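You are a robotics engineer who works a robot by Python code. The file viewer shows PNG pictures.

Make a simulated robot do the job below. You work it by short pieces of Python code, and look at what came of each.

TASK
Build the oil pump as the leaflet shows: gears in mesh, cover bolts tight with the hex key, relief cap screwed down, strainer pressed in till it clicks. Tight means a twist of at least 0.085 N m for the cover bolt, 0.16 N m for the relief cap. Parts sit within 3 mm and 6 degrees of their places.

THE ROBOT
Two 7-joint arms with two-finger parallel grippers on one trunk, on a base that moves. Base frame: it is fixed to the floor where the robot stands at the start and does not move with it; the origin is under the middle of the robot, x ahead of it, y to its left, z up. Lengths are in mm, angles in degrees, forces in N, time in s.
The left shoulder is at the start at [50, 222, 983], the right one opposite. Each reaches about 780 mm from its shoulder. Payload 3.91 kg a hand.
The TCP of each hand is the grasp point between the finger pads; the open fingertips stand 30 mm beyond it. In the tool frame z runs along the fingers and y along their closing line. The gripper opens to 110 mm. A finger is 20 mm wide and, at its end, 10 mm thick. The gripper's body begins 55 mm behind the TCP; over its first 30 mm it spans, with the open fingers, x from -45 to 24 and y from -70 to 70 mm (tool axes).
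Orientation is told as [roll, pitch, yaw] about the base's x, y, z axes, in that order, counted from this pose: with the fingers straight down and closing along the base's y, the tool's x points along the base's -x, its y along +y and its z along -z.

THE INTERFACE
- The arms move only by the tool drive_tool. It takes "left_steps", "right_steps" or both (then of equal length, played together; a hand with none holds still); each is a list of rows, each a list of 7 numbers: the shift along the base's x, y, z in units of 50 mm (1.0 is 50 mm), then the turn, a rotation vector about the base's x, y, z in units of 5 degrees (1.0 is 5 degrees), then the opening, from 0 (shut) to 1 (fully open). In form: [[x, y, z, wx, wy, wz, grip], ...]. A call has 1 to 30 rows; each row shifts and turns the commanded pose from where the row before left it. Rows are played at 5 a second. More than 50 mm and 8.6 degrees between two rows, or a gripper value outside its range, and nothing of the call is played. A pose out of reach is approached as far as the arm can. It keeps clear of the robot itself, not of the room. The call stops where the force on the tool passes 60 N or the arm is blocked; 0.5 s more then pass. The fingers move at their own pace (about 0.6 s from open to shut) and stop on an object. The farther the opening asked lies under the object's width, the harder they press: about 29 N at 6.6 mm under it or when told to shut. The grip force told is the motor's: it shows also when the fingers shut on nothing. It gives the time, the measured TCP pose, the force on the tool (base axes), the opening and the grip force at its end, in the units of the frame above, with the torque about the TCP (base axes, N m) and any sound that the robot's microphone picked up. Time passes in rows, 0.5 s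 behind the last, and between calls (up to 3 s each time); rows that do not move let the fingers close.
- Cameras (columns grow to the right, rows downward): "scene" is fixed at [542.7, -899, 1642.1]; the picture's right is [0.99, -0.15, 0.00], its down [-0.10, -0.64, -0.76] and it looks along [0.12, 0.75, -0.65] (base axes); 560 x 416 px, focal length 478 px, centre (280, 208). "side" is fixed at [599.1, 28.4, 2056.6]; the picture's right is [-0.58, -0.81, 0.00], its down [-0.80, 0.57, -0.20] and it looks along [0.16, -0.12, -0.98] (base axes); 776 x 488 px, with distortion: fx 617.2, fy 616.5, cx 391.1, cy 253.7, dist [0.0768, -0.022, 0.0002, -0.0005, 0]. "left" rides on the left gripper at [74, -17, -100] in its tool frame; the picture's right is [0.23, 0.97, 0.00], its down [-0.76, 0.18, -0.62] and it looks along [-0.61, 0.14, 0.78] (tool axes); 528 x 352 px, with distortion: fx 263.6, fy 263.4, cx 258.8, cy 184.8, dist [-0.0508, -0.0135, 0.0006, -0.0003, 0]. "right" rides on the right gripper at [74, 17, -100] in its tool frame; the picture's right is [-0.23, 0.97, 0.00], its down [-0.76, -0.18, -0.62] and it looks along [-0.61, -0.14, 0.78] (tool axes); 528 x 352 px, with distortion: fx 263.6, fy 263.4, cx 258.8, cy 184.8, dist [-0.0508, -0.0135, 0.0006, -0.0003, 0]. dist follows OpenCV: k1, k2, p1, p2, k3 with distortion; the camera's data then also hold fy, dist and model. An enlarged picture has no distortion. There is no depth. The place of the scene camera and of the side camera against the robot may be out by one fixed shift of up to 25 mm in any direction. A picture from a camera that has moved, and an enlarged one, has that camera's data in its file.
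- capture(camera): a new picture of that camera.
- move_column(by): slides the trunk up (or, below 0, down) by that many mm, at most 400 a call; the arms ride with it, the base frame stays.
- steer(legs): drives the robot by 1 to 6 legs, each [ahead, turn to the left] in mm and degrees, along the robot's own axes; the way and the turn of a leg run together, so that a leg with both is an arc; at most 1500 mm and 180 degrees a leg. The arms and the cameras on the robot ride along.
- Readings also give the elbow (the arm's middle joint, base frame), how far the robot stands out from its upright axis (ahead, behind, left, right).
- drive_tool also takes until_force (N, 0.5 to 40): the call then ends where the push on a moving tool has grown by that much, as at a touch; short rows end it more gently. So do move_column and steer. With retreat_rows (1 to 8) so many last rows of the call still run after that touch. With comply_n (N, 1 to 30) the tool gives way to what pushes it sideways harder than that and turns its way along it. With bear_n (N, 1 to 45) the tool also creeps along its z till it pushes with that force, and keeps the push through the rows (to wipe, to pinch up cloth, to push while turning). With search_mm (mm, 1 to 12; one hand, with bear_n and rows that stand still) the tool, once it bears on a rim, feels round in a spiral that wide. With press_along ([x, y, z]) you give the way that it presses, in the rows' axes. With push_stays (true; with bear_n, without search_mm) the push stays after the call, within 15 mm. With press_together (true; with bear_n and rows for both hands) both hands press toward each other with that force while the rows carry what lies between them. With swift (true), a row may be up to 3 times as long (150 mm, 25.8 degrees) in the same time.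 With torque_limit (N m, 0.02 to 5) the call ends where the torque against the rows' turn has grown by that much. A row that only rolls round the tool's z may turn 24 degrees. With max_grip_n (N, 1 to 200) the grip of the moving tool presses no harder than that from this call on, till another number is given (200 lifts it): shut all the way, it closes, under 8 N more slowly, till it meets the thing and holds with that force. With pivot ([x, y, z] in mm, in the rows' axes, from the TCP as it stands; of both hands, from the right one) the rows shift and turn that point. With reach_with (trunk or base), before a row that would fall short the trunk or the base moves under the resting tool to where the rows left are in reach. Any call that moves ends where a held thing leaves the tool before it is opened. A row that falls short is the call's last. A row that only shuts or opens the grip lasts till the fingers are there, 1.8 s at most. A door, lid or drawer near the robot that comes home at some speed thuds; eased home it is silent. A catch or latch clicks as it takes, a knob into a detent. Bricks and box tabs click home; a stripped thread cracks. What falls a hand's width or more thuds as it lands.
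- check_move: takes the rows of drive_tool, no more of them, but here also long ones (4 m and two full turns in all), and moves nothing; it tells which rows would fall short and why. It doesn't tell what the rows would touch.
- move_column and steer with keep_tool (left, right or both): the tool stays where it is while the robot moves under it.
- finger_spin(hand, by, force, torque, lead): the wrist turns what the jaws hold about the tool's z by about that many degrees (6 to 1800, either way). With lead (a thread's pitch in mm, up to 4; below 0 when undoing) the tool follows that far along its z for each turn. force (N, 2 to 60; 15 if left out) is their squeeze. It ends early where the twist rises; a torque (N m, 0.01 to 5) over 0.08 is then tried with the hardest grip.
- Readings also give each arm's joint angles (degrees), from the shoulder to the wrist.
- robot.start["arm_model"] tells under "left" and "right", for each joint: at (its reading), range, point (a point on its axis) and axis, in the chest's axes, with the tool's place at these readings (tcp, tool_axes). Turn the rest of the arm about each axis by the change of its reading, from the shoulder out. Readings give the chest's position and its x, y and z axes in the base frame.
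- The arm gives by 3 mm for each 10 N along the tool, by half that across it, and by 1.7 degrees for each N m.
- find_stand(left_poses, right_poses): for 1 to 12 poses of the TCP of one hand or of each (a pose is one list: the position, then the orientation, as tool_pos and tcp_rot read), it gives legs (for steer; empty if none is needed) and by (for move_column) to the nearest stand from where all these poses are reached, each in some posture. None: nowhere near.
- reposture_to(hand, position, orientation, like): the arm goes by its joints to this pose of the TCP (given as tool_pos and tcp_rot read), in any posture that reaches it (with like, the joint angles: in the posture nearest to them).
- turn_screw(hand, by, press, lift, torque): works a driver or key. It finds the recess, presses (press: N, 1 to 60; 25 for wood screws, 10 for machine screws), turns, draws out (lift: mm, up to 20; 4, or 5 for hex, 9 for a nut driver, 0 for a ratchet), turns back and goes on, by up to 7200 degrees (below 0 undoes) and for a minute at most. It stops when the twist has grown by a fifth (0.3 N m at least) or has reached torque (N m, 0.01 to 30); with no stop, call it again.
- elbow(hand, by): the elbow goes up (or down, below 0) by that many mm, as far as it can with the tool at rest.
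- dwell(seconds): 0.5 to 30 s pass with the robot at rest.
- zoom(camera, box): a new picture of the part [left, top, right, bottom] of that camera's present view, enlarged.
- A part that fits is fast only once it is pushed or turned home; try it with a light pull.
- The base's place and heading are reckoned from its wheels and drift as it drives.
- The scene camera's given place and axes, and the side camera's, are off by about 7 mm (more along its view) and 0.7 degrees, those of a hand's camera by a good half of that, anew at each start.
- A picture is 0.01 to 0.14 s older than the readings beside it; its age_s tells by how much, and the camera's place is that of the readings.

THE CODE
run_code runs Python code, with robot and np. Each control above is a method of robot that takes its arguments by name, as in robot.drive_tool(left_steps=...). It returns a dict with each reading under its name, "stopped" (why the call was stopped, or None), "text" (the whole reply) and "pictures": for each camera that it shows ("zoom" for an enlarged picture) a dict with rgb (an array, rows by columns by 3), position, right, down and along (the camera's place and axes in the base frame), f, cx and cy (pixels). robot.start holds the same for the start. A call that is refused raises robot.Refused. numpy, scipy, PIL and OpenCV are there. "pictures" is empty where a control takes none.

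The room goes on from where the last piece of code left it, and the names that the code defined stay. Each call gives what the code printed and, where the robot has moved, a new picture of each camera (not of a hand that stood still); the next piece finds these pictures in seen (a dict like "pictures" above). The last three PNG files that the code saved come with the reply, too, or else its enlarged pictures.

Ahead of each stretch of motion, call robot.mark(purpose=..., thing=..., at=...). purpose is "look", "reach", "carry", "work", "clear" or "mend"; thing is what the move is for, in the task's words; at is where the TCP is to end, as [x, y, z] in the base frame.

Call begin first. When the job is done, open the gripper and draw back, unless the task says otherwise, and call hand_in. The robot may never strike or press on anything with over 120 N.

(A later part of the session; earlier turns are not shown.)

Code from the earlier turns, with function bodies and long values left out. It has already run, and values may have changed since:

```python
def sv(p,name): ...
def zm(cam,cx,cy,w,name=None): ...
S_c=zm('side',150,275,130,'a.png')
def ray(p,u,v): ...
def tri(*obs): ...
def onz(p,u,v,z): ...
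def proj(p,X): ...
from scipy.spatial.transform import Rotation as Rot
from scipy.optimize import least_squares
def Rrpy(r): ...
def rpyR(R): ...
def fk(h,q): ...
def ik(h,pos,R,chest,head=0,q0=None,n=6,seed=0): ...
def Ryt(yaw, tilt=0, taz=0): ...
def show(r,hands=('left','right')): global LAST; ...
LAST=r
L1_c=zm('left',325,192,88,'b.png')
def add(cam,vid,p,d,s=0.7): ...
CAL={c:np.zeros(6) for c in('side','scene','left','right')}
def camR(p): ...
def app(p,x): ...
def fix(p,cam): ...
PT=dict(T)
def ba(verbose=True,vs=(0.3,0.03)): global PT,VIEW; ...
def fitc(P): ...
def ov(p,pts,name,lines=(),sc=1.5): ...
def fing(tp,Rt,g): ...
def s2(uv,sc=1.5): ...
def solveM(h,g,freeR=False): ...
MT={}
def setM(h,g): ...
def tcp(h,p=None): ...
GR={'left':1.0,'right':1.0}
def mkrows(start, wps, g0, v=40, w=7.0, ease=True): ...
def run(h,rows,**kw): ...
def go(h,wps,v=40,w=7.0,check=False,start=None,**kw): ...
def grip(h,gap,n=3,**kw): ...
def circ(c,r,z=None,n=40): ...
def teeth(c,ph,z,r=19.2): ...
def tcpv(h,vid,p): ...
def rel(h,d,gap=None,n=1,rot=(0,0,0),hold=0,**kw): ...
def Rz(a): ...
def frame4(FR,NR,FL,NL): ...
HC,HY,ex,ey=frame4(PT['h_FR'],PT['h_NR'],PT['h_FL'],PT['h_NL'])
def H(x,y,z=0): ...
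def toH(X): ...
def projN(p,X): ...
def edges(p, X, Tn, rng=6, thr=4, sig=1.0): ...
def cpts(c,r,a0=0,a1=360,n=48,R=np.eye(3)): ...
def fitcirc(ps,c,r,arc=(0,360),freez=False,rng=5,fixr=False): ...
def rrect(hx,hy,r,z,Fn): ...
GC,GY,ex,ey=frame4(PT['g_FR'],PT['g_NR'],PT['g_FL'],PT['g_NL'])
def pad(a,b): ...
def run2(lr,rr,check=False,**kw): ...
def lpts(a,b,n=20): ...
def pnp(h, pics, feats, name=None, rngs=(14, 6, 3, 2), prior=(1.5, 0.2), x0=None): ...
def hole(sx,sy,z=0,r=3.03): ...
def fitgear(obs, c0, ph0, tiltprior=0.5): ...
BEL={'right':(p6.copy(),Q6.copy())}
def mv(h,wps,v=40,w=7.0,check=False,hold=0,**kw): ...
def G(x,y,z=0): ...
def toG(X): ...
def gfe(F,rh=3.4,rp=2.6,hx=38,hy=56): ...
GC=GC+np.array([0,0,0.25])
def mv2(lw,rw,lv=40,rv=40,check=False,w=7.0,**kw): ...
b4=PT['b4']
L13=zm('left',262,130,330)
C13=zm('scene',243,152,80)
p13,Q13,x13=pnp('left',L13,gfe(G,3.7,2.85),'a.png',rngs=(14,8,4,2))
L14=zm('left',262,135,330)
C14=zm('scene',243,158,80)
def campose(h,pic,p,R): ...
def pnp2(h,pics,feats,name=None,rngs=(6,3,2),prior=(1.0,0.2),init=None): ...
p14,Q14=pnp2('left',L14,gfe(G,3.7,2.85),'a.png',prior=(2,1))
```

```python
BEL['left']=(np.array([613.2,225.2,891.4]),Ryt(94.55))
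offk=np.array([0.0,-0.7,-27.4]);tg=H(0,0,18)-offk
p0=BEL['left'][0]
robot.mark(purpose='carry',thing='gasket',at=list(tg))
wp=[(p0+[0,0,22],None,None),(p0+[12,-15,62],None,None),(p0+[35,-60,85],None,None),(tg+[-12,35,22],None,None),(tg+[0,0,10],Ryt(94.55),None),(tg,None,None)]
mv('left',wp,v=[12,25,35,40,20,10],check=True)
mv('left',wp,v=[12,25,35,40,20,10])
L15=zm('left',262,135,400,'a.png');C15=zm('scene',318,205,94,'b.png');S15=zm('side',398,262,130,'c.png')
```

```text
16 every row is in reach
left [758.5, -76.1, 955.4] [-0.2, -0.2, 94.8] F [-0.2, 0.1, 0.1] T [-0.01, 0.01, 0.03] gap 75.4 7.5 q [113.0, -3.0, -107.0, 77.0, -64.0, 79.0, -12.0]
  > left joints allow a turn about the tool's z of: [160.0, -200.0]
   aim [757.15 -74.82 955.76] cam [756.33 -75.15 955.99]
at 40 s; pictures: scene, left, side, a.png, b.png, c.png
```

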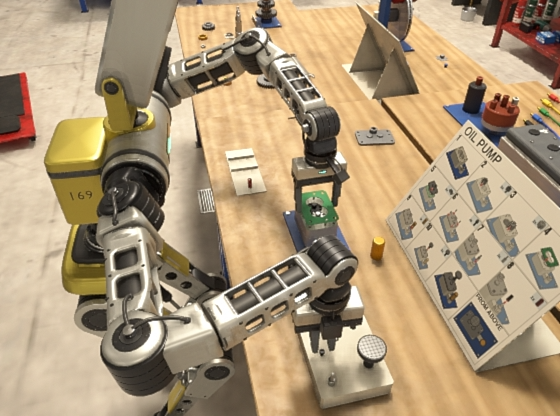

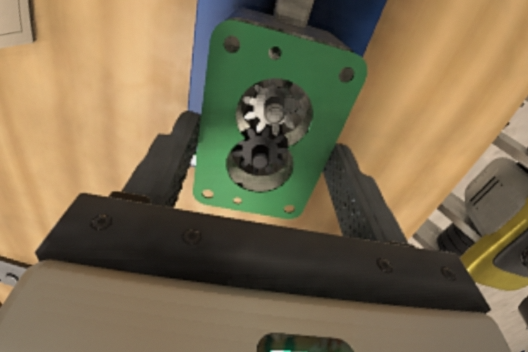

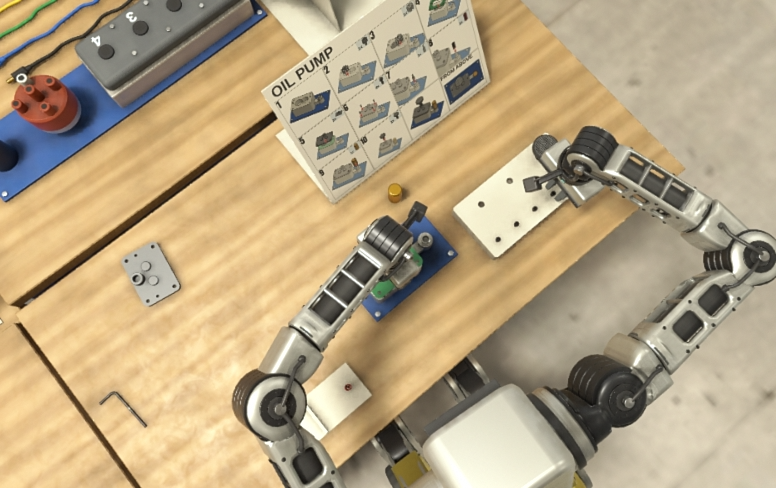

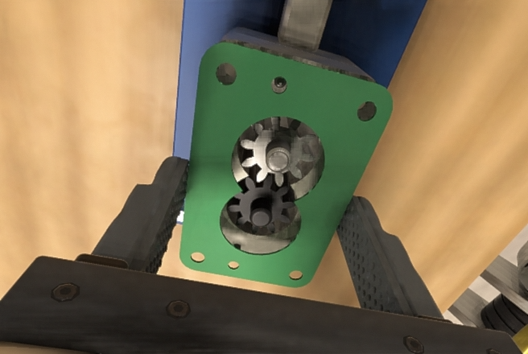

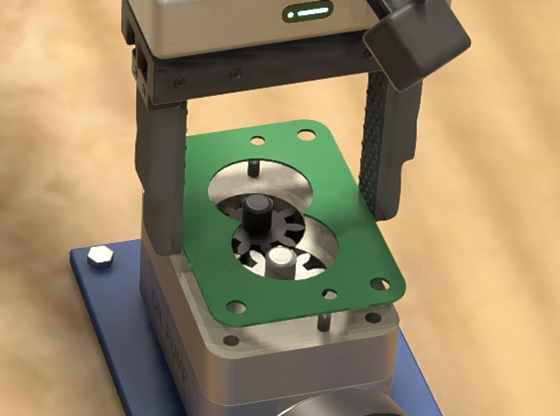

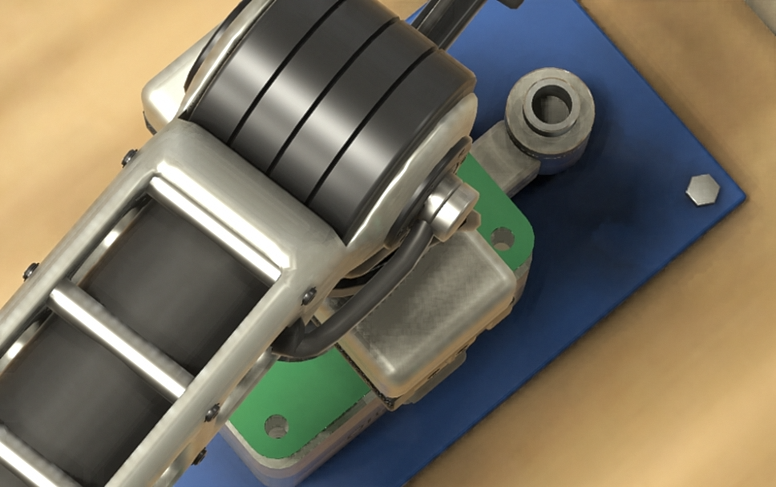

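```python
def objfit(views,c0,R0_,name=None,rngs=(6,3,2),prior=(2,1)):
    # views: list of (corrected picture, feats in object frame)
    x=np.zeros(6)
    def pose(y): return c0+y[:3],Rot.from_rotvec(np.radians(y[3:])).as_matrix()@R0_
    XS=[(np.vstack([f[0] for f in fe]),np.vstack([f[1] for f in fe])) for p,fe in views]
    for rg in rngs:
        c,R=pose(x);E=[edges(p,c+X@R.T,Tn@R.T,rg) for (p,_),(X,Tn) in zip(views,XS)]
        def F(y):
            c,R=pose(y)
            return np.r_[np.concatenate([((projN(p,c+X@R.T)-e)*n).sum(1)[ok] for (p,_),(X,Tn),(e,n,ok) in zip(views,XS,E)])*.6,y[:3]/prior[0],y[3:]/prior[1]]
        s=least_squares(F,x+1e-3,loss='cauchy',f_scale=max(.5,rg/6));x=s.x
    res=s.fun[:-6]/.6;c,R=pose(x)
    print('obj',x,'med',np.median(np.abs(res)).round(2),'inl',int((np.abs(res)<1).sum()),'/',sum(len(X) for X,_ in XS))
    if name:
        for (p,fe),nm in zip(views,name): ov(p,[],nm,[c+f[0]@R.T for f in fe])
    return c,R
O=lambda x,y,z=0: np.array([x,y,z],float)
fs=[cpts(O(28,46),3.7,n=20),cpts(O(28,-46),3.7,n=20),cpts(O(-28,-46),3.7,n=20),cpts(O(8,47),2.85,n=16),cpts(O(8,-47),2.85,n=16),lpts(O(-26,56),O(26,56)),lpts(O(38,10),O(38,44)),lpts(O(38,-44),O(38,-15)),cpts(O(0,16.3),20.44,180,230,10),cpts(O(0,-16.3),20.44,190,350,20)]
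fd=[cpts(O(-28,46),3.7,n=20),cpts(O(-28,-46),3.7,n=20),lpts(O(-26,56),O(-10,56),8),lpts(O(-26,-56),O(0,-56),12),lpts(O(-38,22),O(-38,44),10),cpts(O(-28,-46),10,180,270,10)]
c,R=objfit([(fix(C15,'scene'),fs),(fix(S15,'side'),fd)],H(0,0,18),Rz(HY),['a.png','b.png'])
print(toH(c),[toH(c+R@O(8,47*s)) for s in(1,-1)])
```

```text
obj [ 0.98 -0.37 -0.72  0.16  0.17  0.1 ] med 0.2 inl 215 / 262
[ 0.94 -0.45 17.28] [array([ 8.86, 46.57, 17.4 ]), array([  9.03, -47.43,  17.12])]
at 40 s; pictures: a.png, b.png
```

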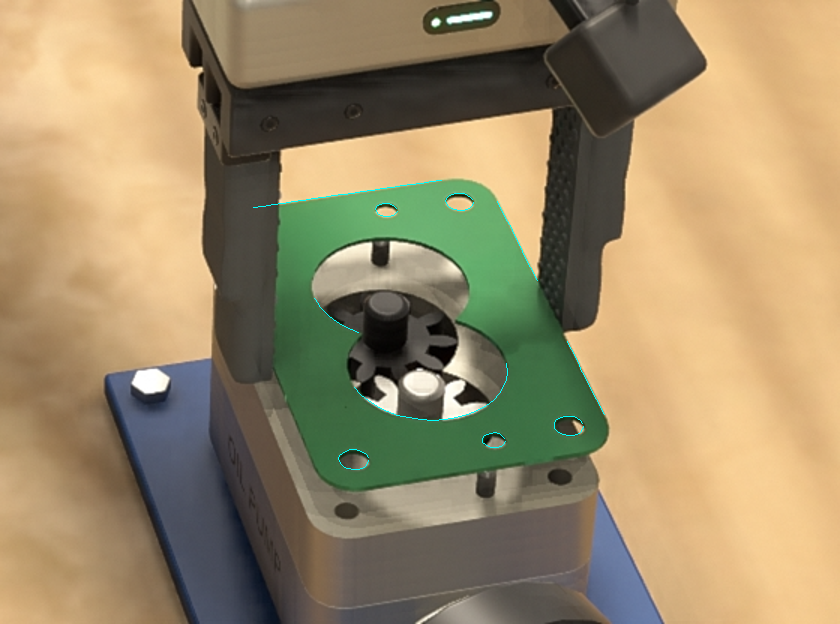

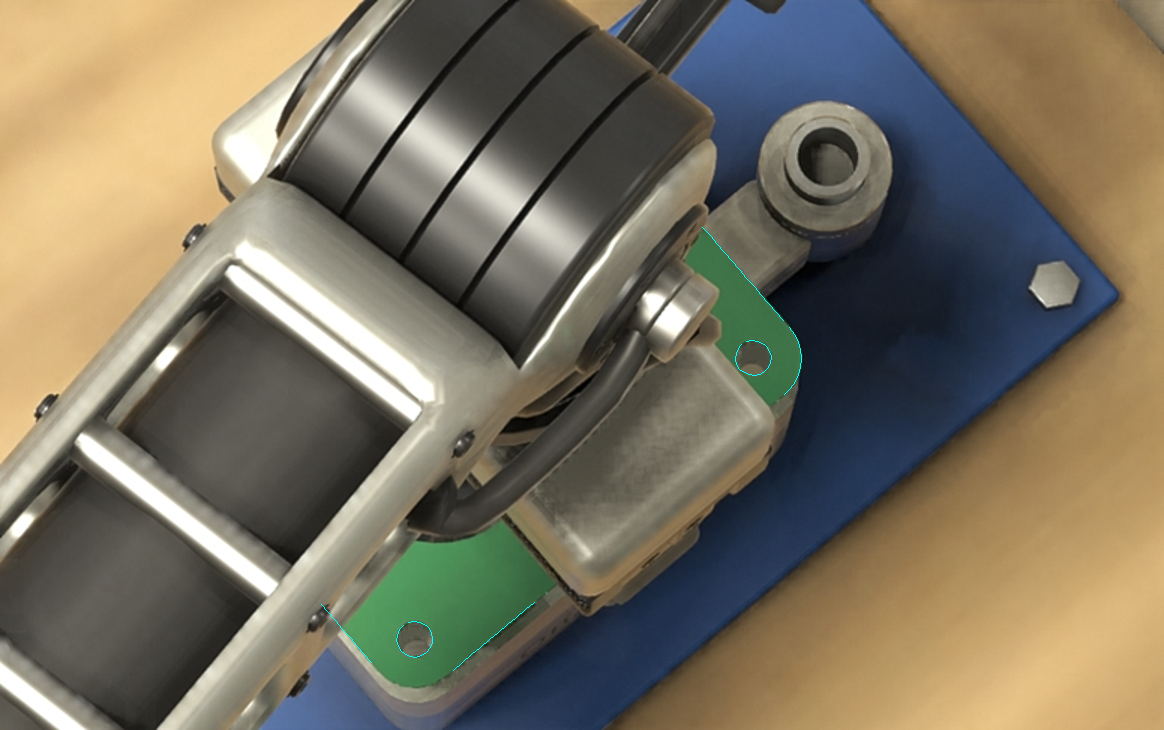

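```python
dd=Rz(HY)@np.array([-0.94,0.45,0])
robot.mark(purpose='carry',thing='gasket',at=list(H(0,0,4.5)-offk))
rows=[[dd[0]/50,dd[1]/50,-3/50,0,0,-0.1/5,0]]+[[0,0,-2.45/50,0,0,0,0]]*4
r=run('left',rows,until_force=3)
C16=zm('scene',318,208,80);S16=zm('side',398,262,130);L16=zm('left',272,110,260,'c.png')
c,R=objfit([(fix(C16,'scene'),fs),(fix(S16,'side'),fd)],H(0,0,4.5),Rz(HY),['a.png','b.png'])
print(toH(c),[toH(c+R@O(8,47*s)) for s in(1,-1)])
```

```text
left [757.0, -75.4, 941.8] [-0.3, -0.2, 94.5] F [0.9, 0.4, 0.5] T [-0.01, 0.01, 0.01] gap 75.4 7.4 q [112.0, -2.0, -108.0, 78.0, -65.0, 78.0, -11.0]
  > left joints allow a turn about the tool's z of: [160.0, -200.0]
obj [ 0.06  0.31  0.35  0.06  0.   -0.15] med 0.21 inl 222 / 262
[0.09 0.3  4.85] [array([ 8.21, 47.28,  4.9 ]), array([  7.96, -46.72,   4.8 ])]
at 42 s; pictures: scene, left, side, c.png, a.png, b.png
```

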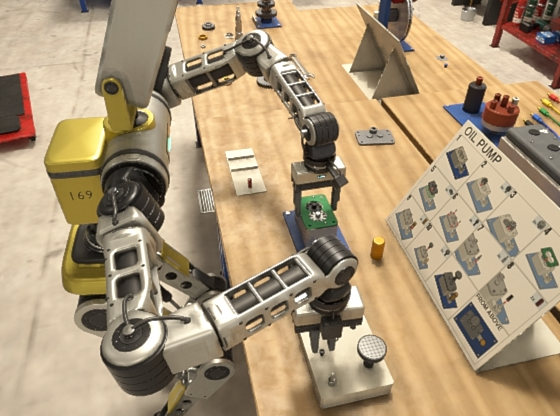

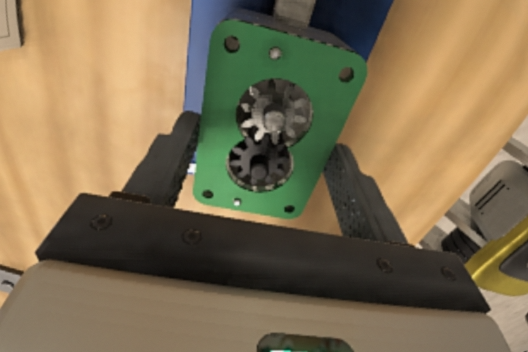

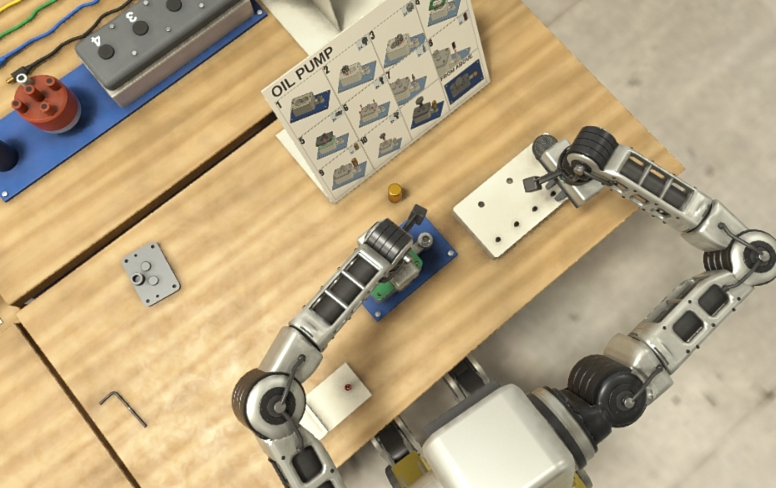

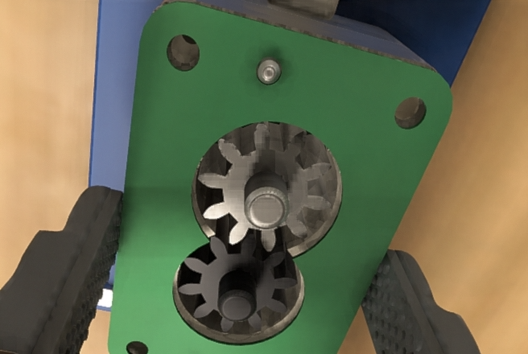

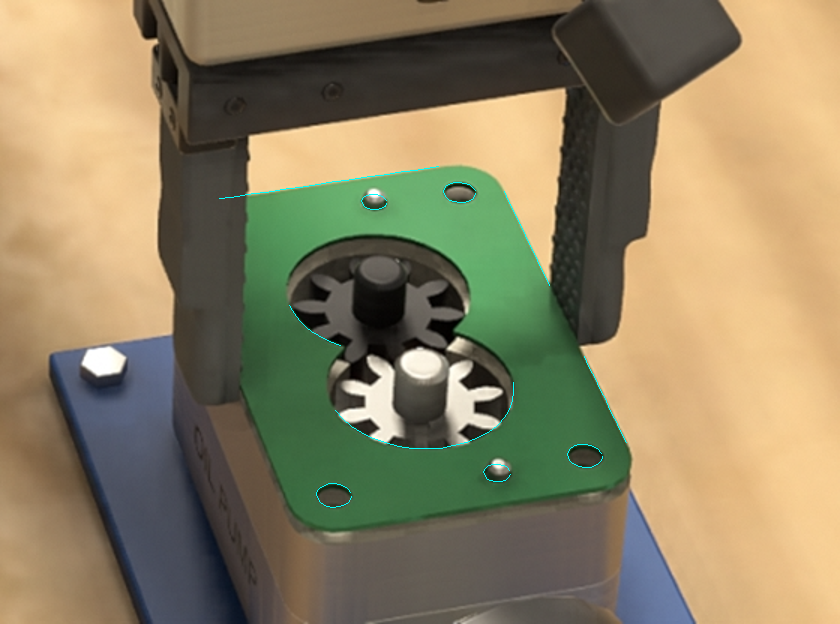

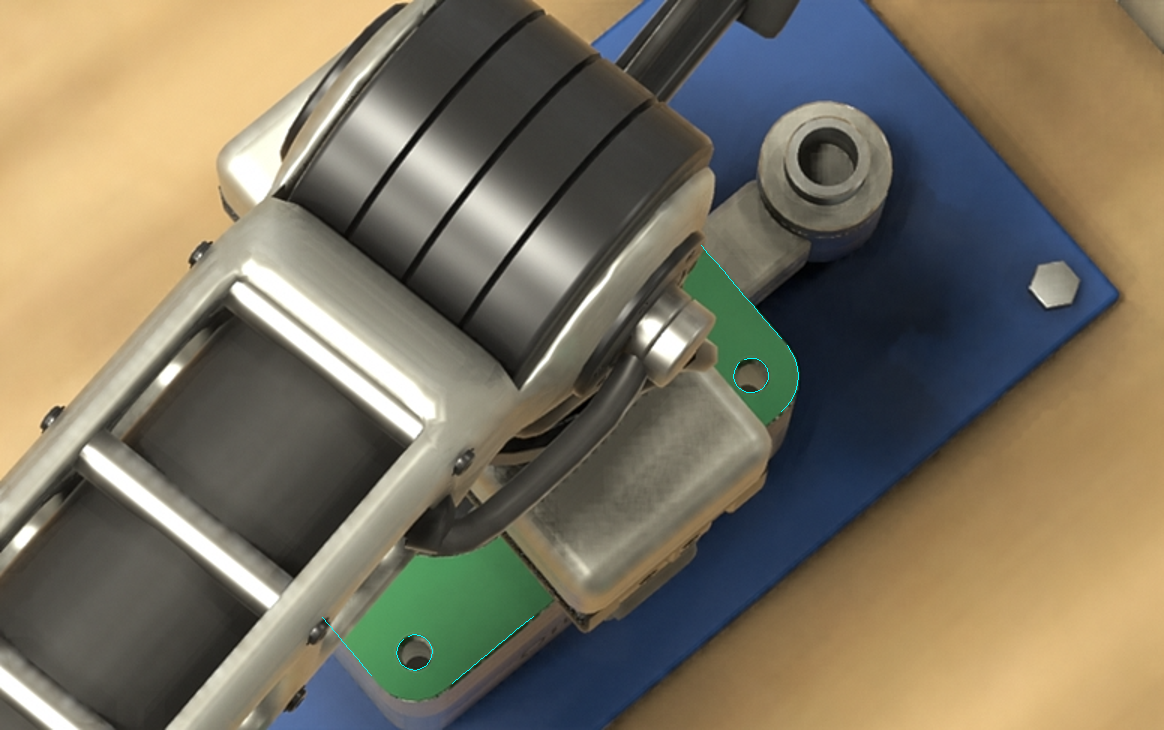

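```python
KC,KY,ex,ey=frame4(PT['c2'],PT['c1'],PT['c3'],PT['c4']);print(KC,KY,ex,ey)
def K(x,y,z=0): return KC+Rz(KY)@np.array([x,y,z],float)
def toK(X): return Rz(-KY)@(np.array(X)-KC)
Sc=fix(S_c,'side');Cc=fix(zm('scene',375,135,60),'scene');Lc=app(L1_c,CAL['left']+VIEW[('left',1)])
for nm,c,r,arc in[('FR',K(28,-46),3.4,(0,360)),('NL',K(-28,46),3.4,(0,360)),('pinR',K(8,-47),2.7,(0,360)),('pinL',K(8,47),2.7,(0,360)),('bossin',PT['cboss'],7.3,(0,360)),('bossout',PT['cboss'],11.5,(0,360)),('knob',K(0,16.3,6),9,(0,360))]:
    x,e,n=fitcirc([Sc,Cc,Lc],c,r,arc,True);print(nm,toK(x[:3]),x[3].round(2),round(e,2),n)
ov(Cc,[],'a.png',[rrect(38,56,10,0,K),rrect(38,56,10,-7,K)],sc=2)
ov(Sc,[],'b.png',[rrect(38,56,10,0,K),rrect(38,56,10,-7,K)],sc=1.5)
RK=Ryt(KY+90,25,KY-90);print(rpyR(RK),RK.round(2))
```

```text
[1025.74  304.99  856.43] 85.49384265200577 56.172067764188476 92.02014255313402
FR [ 28.02 -46.     0.22] 3.67 0.24 146
NL [-28.13  45.97   0.27] 3.64 0.24 146
pinR [  8.   -47.02   0.21] 2.84 0.25 146
pinL [ 7.93 47.    0.28] 2.83 0.24 146
bossin [23.44 -0.02 14.26] 7.49 0.24 146
bossout [23.52 -0.07 13.85] 11.32 0.27 125
knob [ 0.06 16.3   5.8 ] 8.42 0.25 130
[ -0.    25.   175.49] [[ 0.9  -0.08  0.42]
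 [-0.07 -1.   -0.03]
 [ 0.42 -0.   -0.91]]
at 42 s; pictures: a.png, b.png
```

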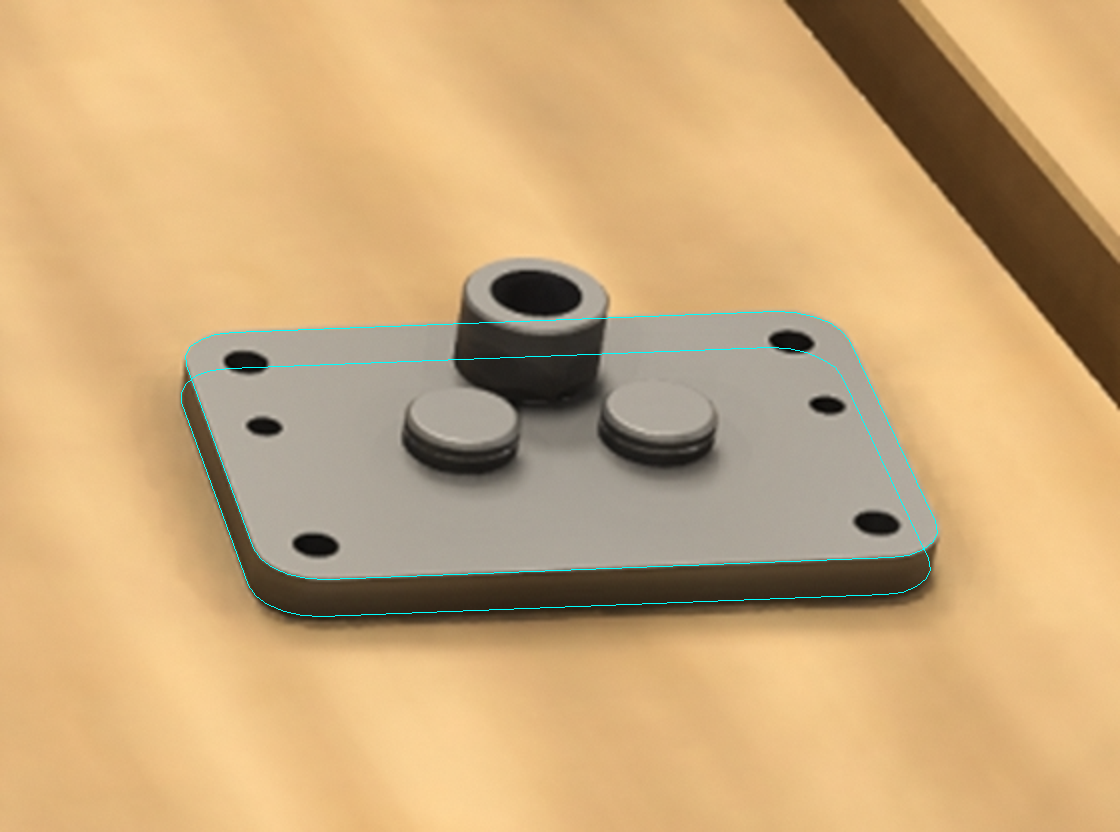

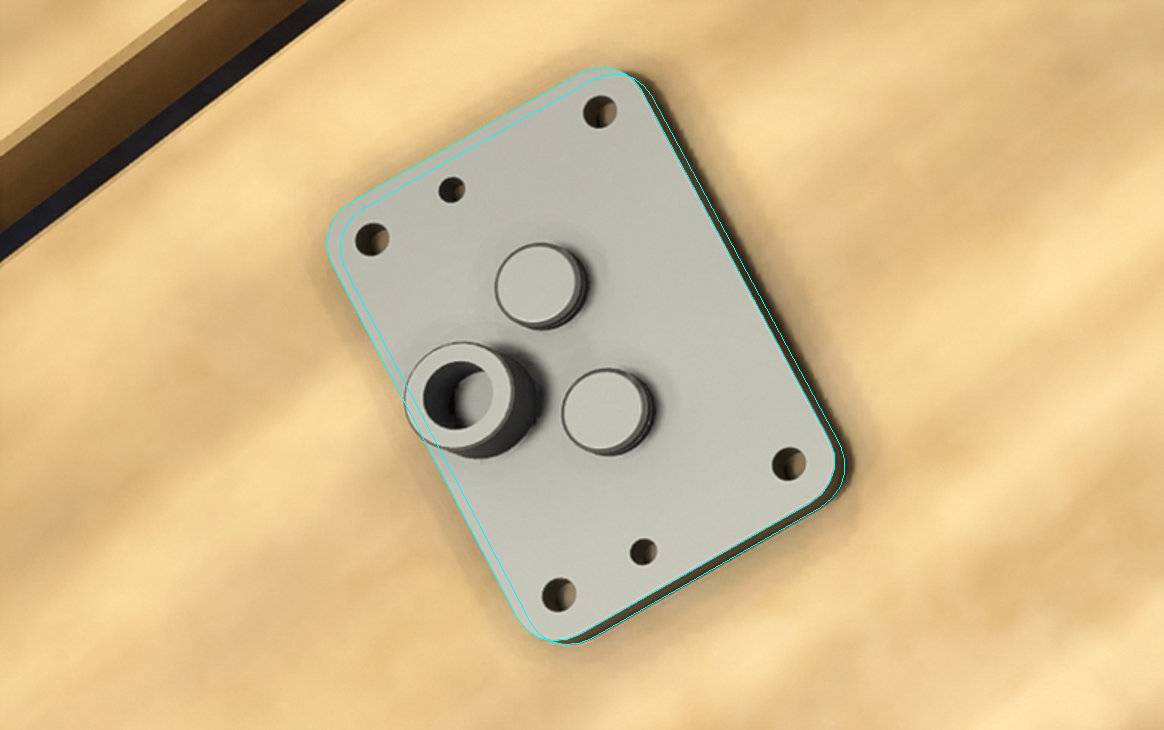

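```python
KC=KC+np.array([0,0,0.25])
BEL['left']=(H(0.09,0.3,4.85)-offk,Ryt(94.45))
p0=BEL['left'][0]
pk=K(0,7.7,0);pk[2]=883.0
wp=[(p0+[0,0,25],None,90),(p0+[25,50,55],Ryt(102),90),(pk+[-40,-45,70],Ryt(KY+80,21,KY-90),90),(pk+[-5,0,40],RK,90),(pk+[0,0,18],RK,90)]
GR['left']=86/110
mv('left',wp,v=[18,35,45,25,12],check=True)
robot.mark(purpose='clear',thing='gasket',at=list(p0+[0,0,25]))
grip('left',86,2)
robot.mark(purpose='reach',thing='cover',at=list(pk+[0,0,18]))
mv('left',wp,v=[18,35,45,25,12]);print(LAST['chest position'],LAST['left_elbow'])
S17=zm('side',390,268,100,'b.png');L17=zm('left',262,135,400);C17=zm('scene',370,120,80)
def kfe(F): return [cpts(F(28*sx,46*sy),3.65,n=20) for sx in(1,-1) for sy in(1,-1)]+[cpts(F(8,47*s),2.84,n=16) for s in(1,-1)]+[lpts(F(-38,-44),F(-38,44),24),lpts(F(38,-44),F(38,-25),10),cpts(F(23.5,0,14),7.5,n=24)]+[lpts(F(-26,56*s),F(26,56*s),16) for s in(1,-1)]
p17,Q17=pnp2('left',L17,kfe(K),'a.png',rngs=(8,4,2),prior=(2,.4))
ov(fix(C17,'scene'),[],'c.png',fing(p17,Q17,91),sc=2)
```

```text
19 every row is in reach
left [756.9, -75.4, 941.7] [-0.3, -0.2, 94.5] F [-0.7, -0.3, 0.3] T [0.0, -0.01, -0.04] gap 86.4 0.1 q [112.0, -2.0, -108.0, 78.0, -65.0, 78.0, -11.0]
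  > left joints allow a turn about the tool's z of: [160.0, -200.0]
left [1016.5, 304.2, 899.8] [-0.4, 24.8, 175.6] F [-0.8, 0.1, -0.4] T [0.0, -0.01, 0.01] gap 89.5 0.1 q [98.0, 28.0, -117.0, 42.0, -71.0, 56.0, 8.0]
  > left joints allow a turn about the tool's z of: [180.0, -170.0]
   aim [1018.07  305.59  901.  ] cam [1016.14  302.23  899.79]
[334.7, 0.5, 1081.7] [651.1, 345.8, 1110.4]
pnp [-0.94 -1.26 -3.47 -0.02 -0.02  0.01] med 0.43 inl 20 / 202 tcp [1017.13  304.33  897.53] [  0.02  25.03 175.51]
at 47 s; pictures: scene, left, side, b.png, a.png, c.png
```

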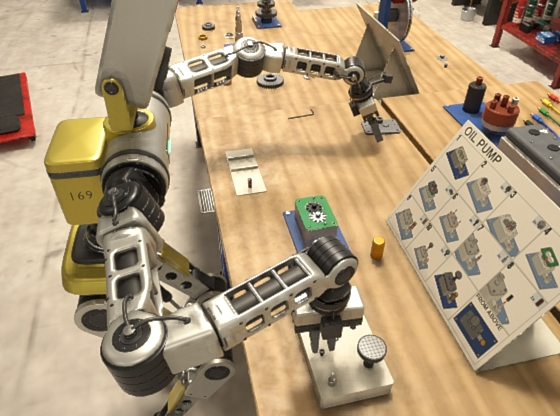

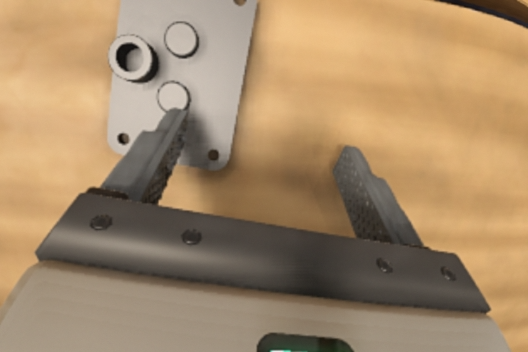

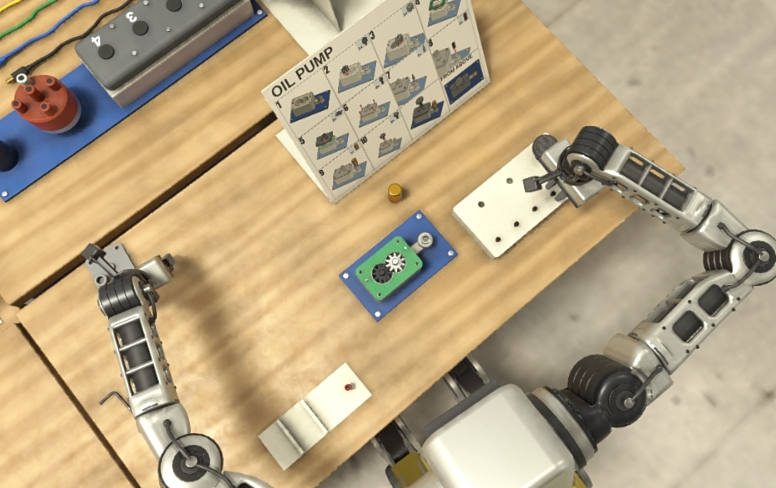

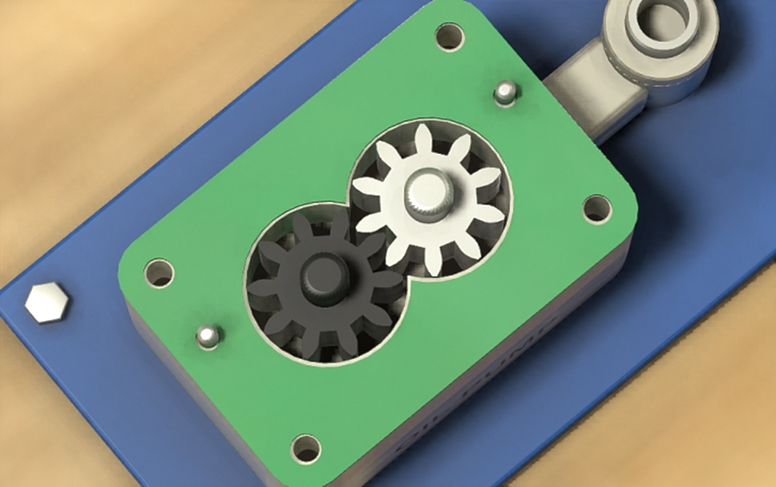

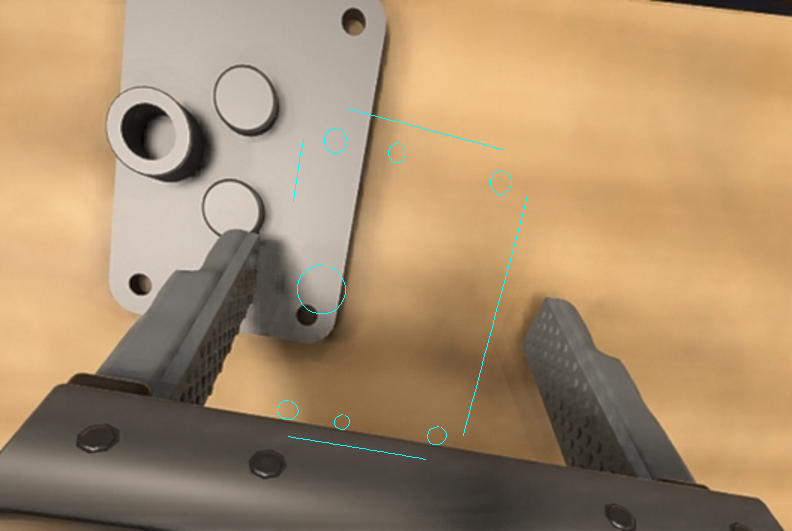

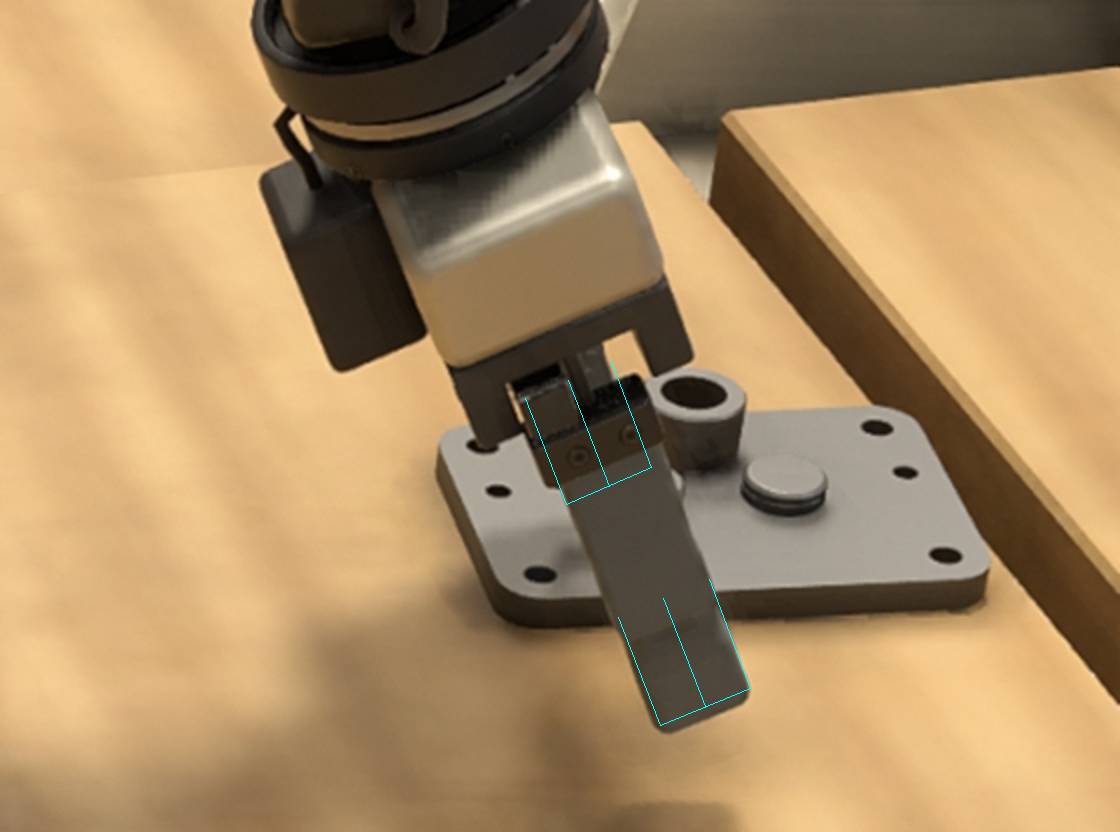

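```python
print(LAST['text'])
q=campose('left',L17,*BEL['left']);qc=fix(C17,'scene')
for nm,a,b in[('NR',(353,21),(945,555)),('NL',(307,315),(540,574)),('FL',(140,284),(483,445))]:
    print(nm,onz(q,*s2(a),KC[2]),onz(qc,*s2(b,2),KC[2]),tri((q,*s2(a)),(qc,*s2(b,2))))
print('FR',onz(qc,*s2((877,428),2),KC[2]))
zm('side',125,275,130,'a.png');zm('side',125,400,130,'b.png')
```

```text
time: 46.7
left_tool_pos: [1016.5, 304.2, 899.8]
left_tcp_rot: [-0.4, 24.8, 175.6]
left_wrist_force: [-0.8, 0.1, -0.4]
left_torque: [0.0, -0.01, 0.01]
left_finger_gap: 89.5
left_grasp_force: 0.1
left_joint angles: [98.4, 27.6, -117.0, 42.2, -71.4, 56.0, 7.9]
left_elbow: [651.1, 345.8, 1110.4]
right_tool_pos: [694.8, -426.8, 934.8]
right_tcp_rot: [0.1, -0.1, -90.2]
right_wrist_force: [0.5, 0.0, 0.1]
right_torque: [-0.01, 0.0, 0.01]
right_finger_gap: 18.2
right_grasp_force: 0.2
right_joint angles: [111.5, 86.5, -104.2, 108.7, -86.5, 96.5, -67.5]
right_elbow: [420.7, -518.8, 1088.8]
left joints allow a turn about the tool's z of: [180.0, -170.0]
trunk travel left (down, up): [-324.0, 158.0]
robot x, y, heading: [337.8, -2.1, 0.2]
stands out: [728.0, 293.0, 411.0, 576.0]
chest position: [334.7, 0.5, 1081.7]
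chest axes: [[1.0, 0.0018, 0.0001], [-0.0018, 1.0, 0.0], [-0.0001, 0.0, 1.0]]
NR [1110.13  329.09  856.68] [1107.26  330.88  856.68] (array([1108.02,  329.31,  858.04]), [1.48, 1.48])
NL [1017.7   334.5   856.68] [1015.49  336.51  856.68] (array([1016.45,  335.12,  856.96]), [1.42, 1.42])
FL [1021.29  390.67  856.68] [1019.03  392.65  856.68] (array([1020.05,  391.58,  856.51]), [1.41, 1.41])
FR [1110.67  386.62  856.68]
at 47 s; pictures: a.png, b.png
```

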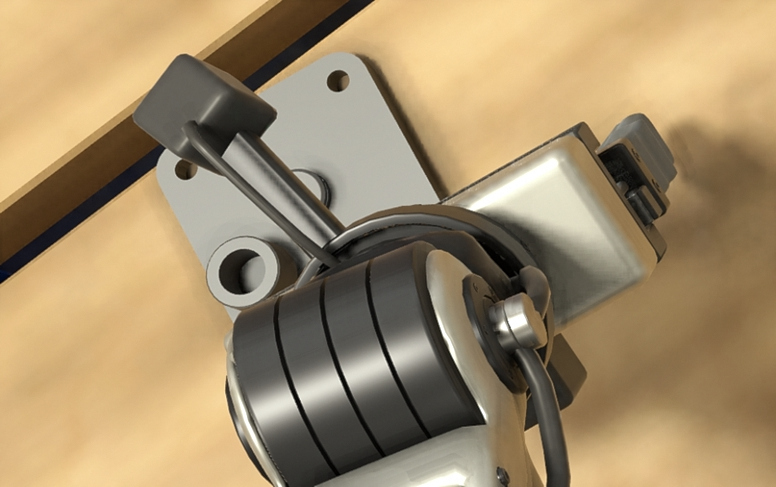

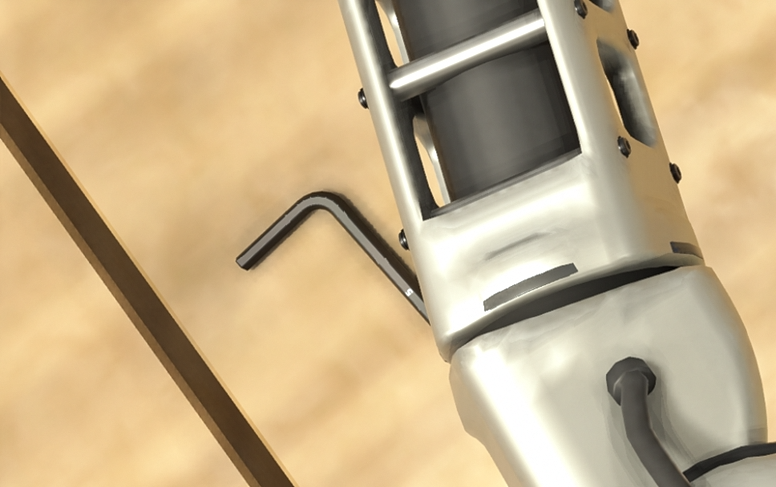

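```python
S18=zm('side',125,275,130)
fs=[cpts(O(-28,-46),3.65,n=20),cpts(O(28,-46),3.65,n=20),cpts(O(-28,46),3.65,n=20),cpts(O(8,47),2.84,n=16),cpts(O(8,-47),2.84,n=16),cpts(O(23.5,0,14),7.5,n=24),lpts(O(-26,-56),O(26,-56))]
fd=[cpts(O(-28,-46),3.65,n=20),cpts(O(23.5,0,14),7.5,n=24),lpts(O(-26,-56),O(0,-56))]
c,R=objfit([(fix(C17,'scene'),fs),(fix(S18,'side'),fd)],np.array([1063.1,361.6,856.7]),Rz(86.3),['a.png','b.png'],prior=(2,.5))
KC=c;KY=np.degrees(np.arctan2(R[1,0],R[0,0]));print(KC,KY)
p17,Q17=pnp2('left',L17,[f for f in kfe(K)],'c.png',rngs=(12,6,3,2),prior=(2,.3))
```

```text
obj [-0.2  -0.3   0.2   0.03 -0.05  0.15] med 0.25 inl 197 / 200
[1062.9  361.3  856.9] 86.45048440367266
pnp [-2.45  1.55 -0.24  0.02  0.17 -0.02] med 0.03 inl 122 / 202 tcp [1015.62  307.14  900.76] [ -0.01  24.83 175.47]
at 47 s; pictures: a.png, b.png, c.png
```

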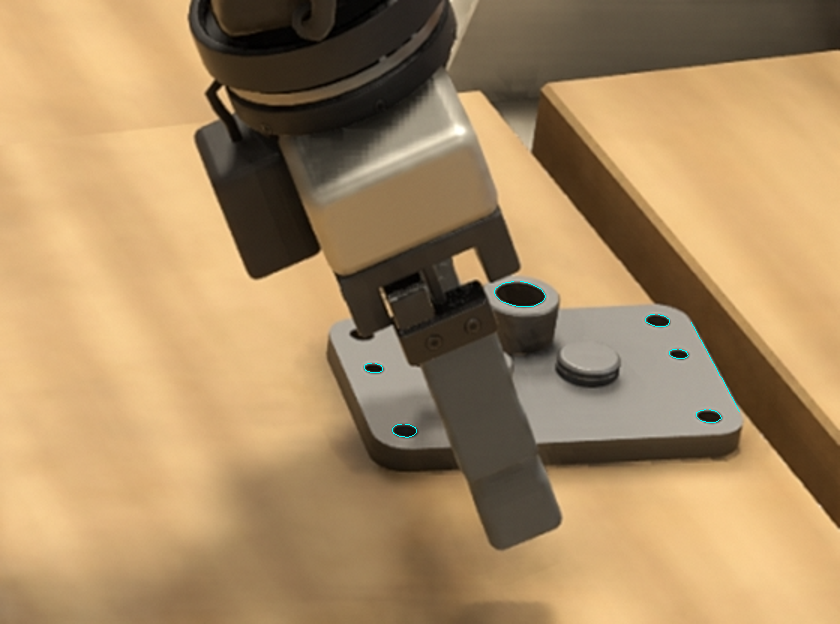

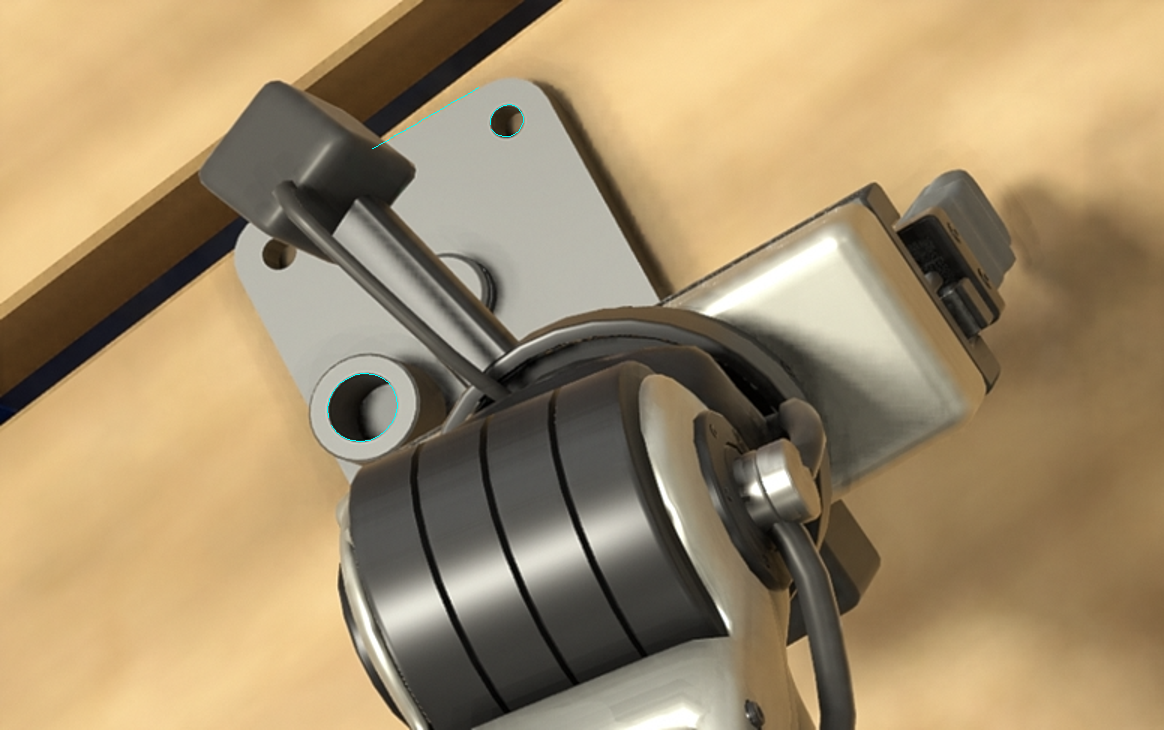

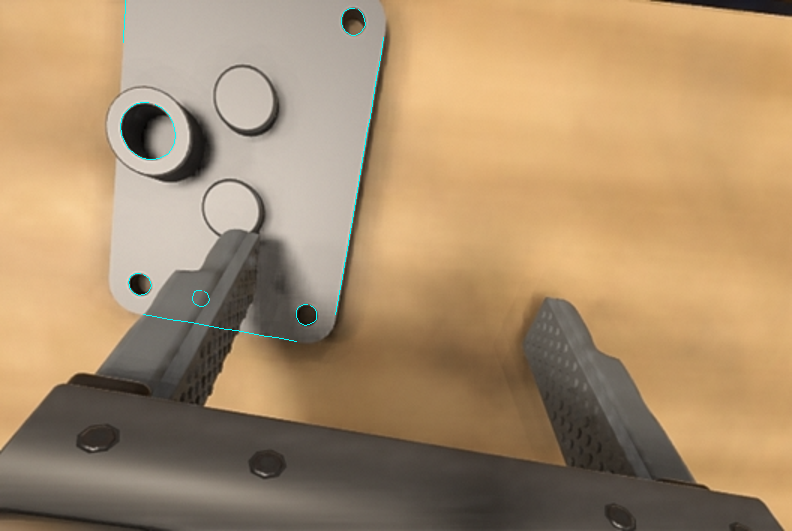

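```python
BEL['left']=(p17,Q17)
TK=40
RK=Ryt(KY+90,TK,KY-90)
pk=K(0,13.4,0);pk[2]=880.6
wp=[(p17+[0,3,18],None,None),(pk+[-10,-4,38],RK,92),(pk+[0,0,14],RK,90)]
mv('left',wp,v=[14,22,12],check=True)
print(robot.check_move(left_steps=mkrows(BEL['left'],wp+[(pk,RK,84)],GR['left'],20))['text'])
robot.mark(purpose='mend',thing='cover',at=list(pk+[0,0,14]))
mv('left',wp,v=[14,22,12]);print(LAST['chest position'])
L18=zm('left',262,135,400);C18=zm('scene',378,118,80)
p18,Q18=pnp2('left',L18,kfe(K),'a.png',rngs=(8,4,2),prior=(2,.4))
ov(fix(C18,'scene'),[],'c.png',fing(p18,Q18,91)+[rrect(38,56,10,0,K)],sc=2)
```

```text
8 every row is in reach
every row is in reach
left [1051.6, 357.9, 894.7] [-0.2, 39.9, 176.8] F [0.6, -0.4, 0.2] T [0.01, -0.04, -0.03] gap 90.7 0.1 q [94.0, 32.0, -116.0, 39.0, -70.0, 38.0, 1.0]
  > left joints allow a turn about the tool's z of: [170.0, -180.0]
   aim [1049.52  362.13  894.6 ] cam [1050.99  355.95  895.06]
[334.8, 0.5, 1081.8]
pnp [ 0.63 -0.41  0.83 -0.08  0.13  0.18] med 0.02 inl 126 / 202 tcp [1050.16  361.71  895.43] [  0.12  39.88 176.7 ]
at 49 s; pictures: scene, left, side, a.png, c.png
```

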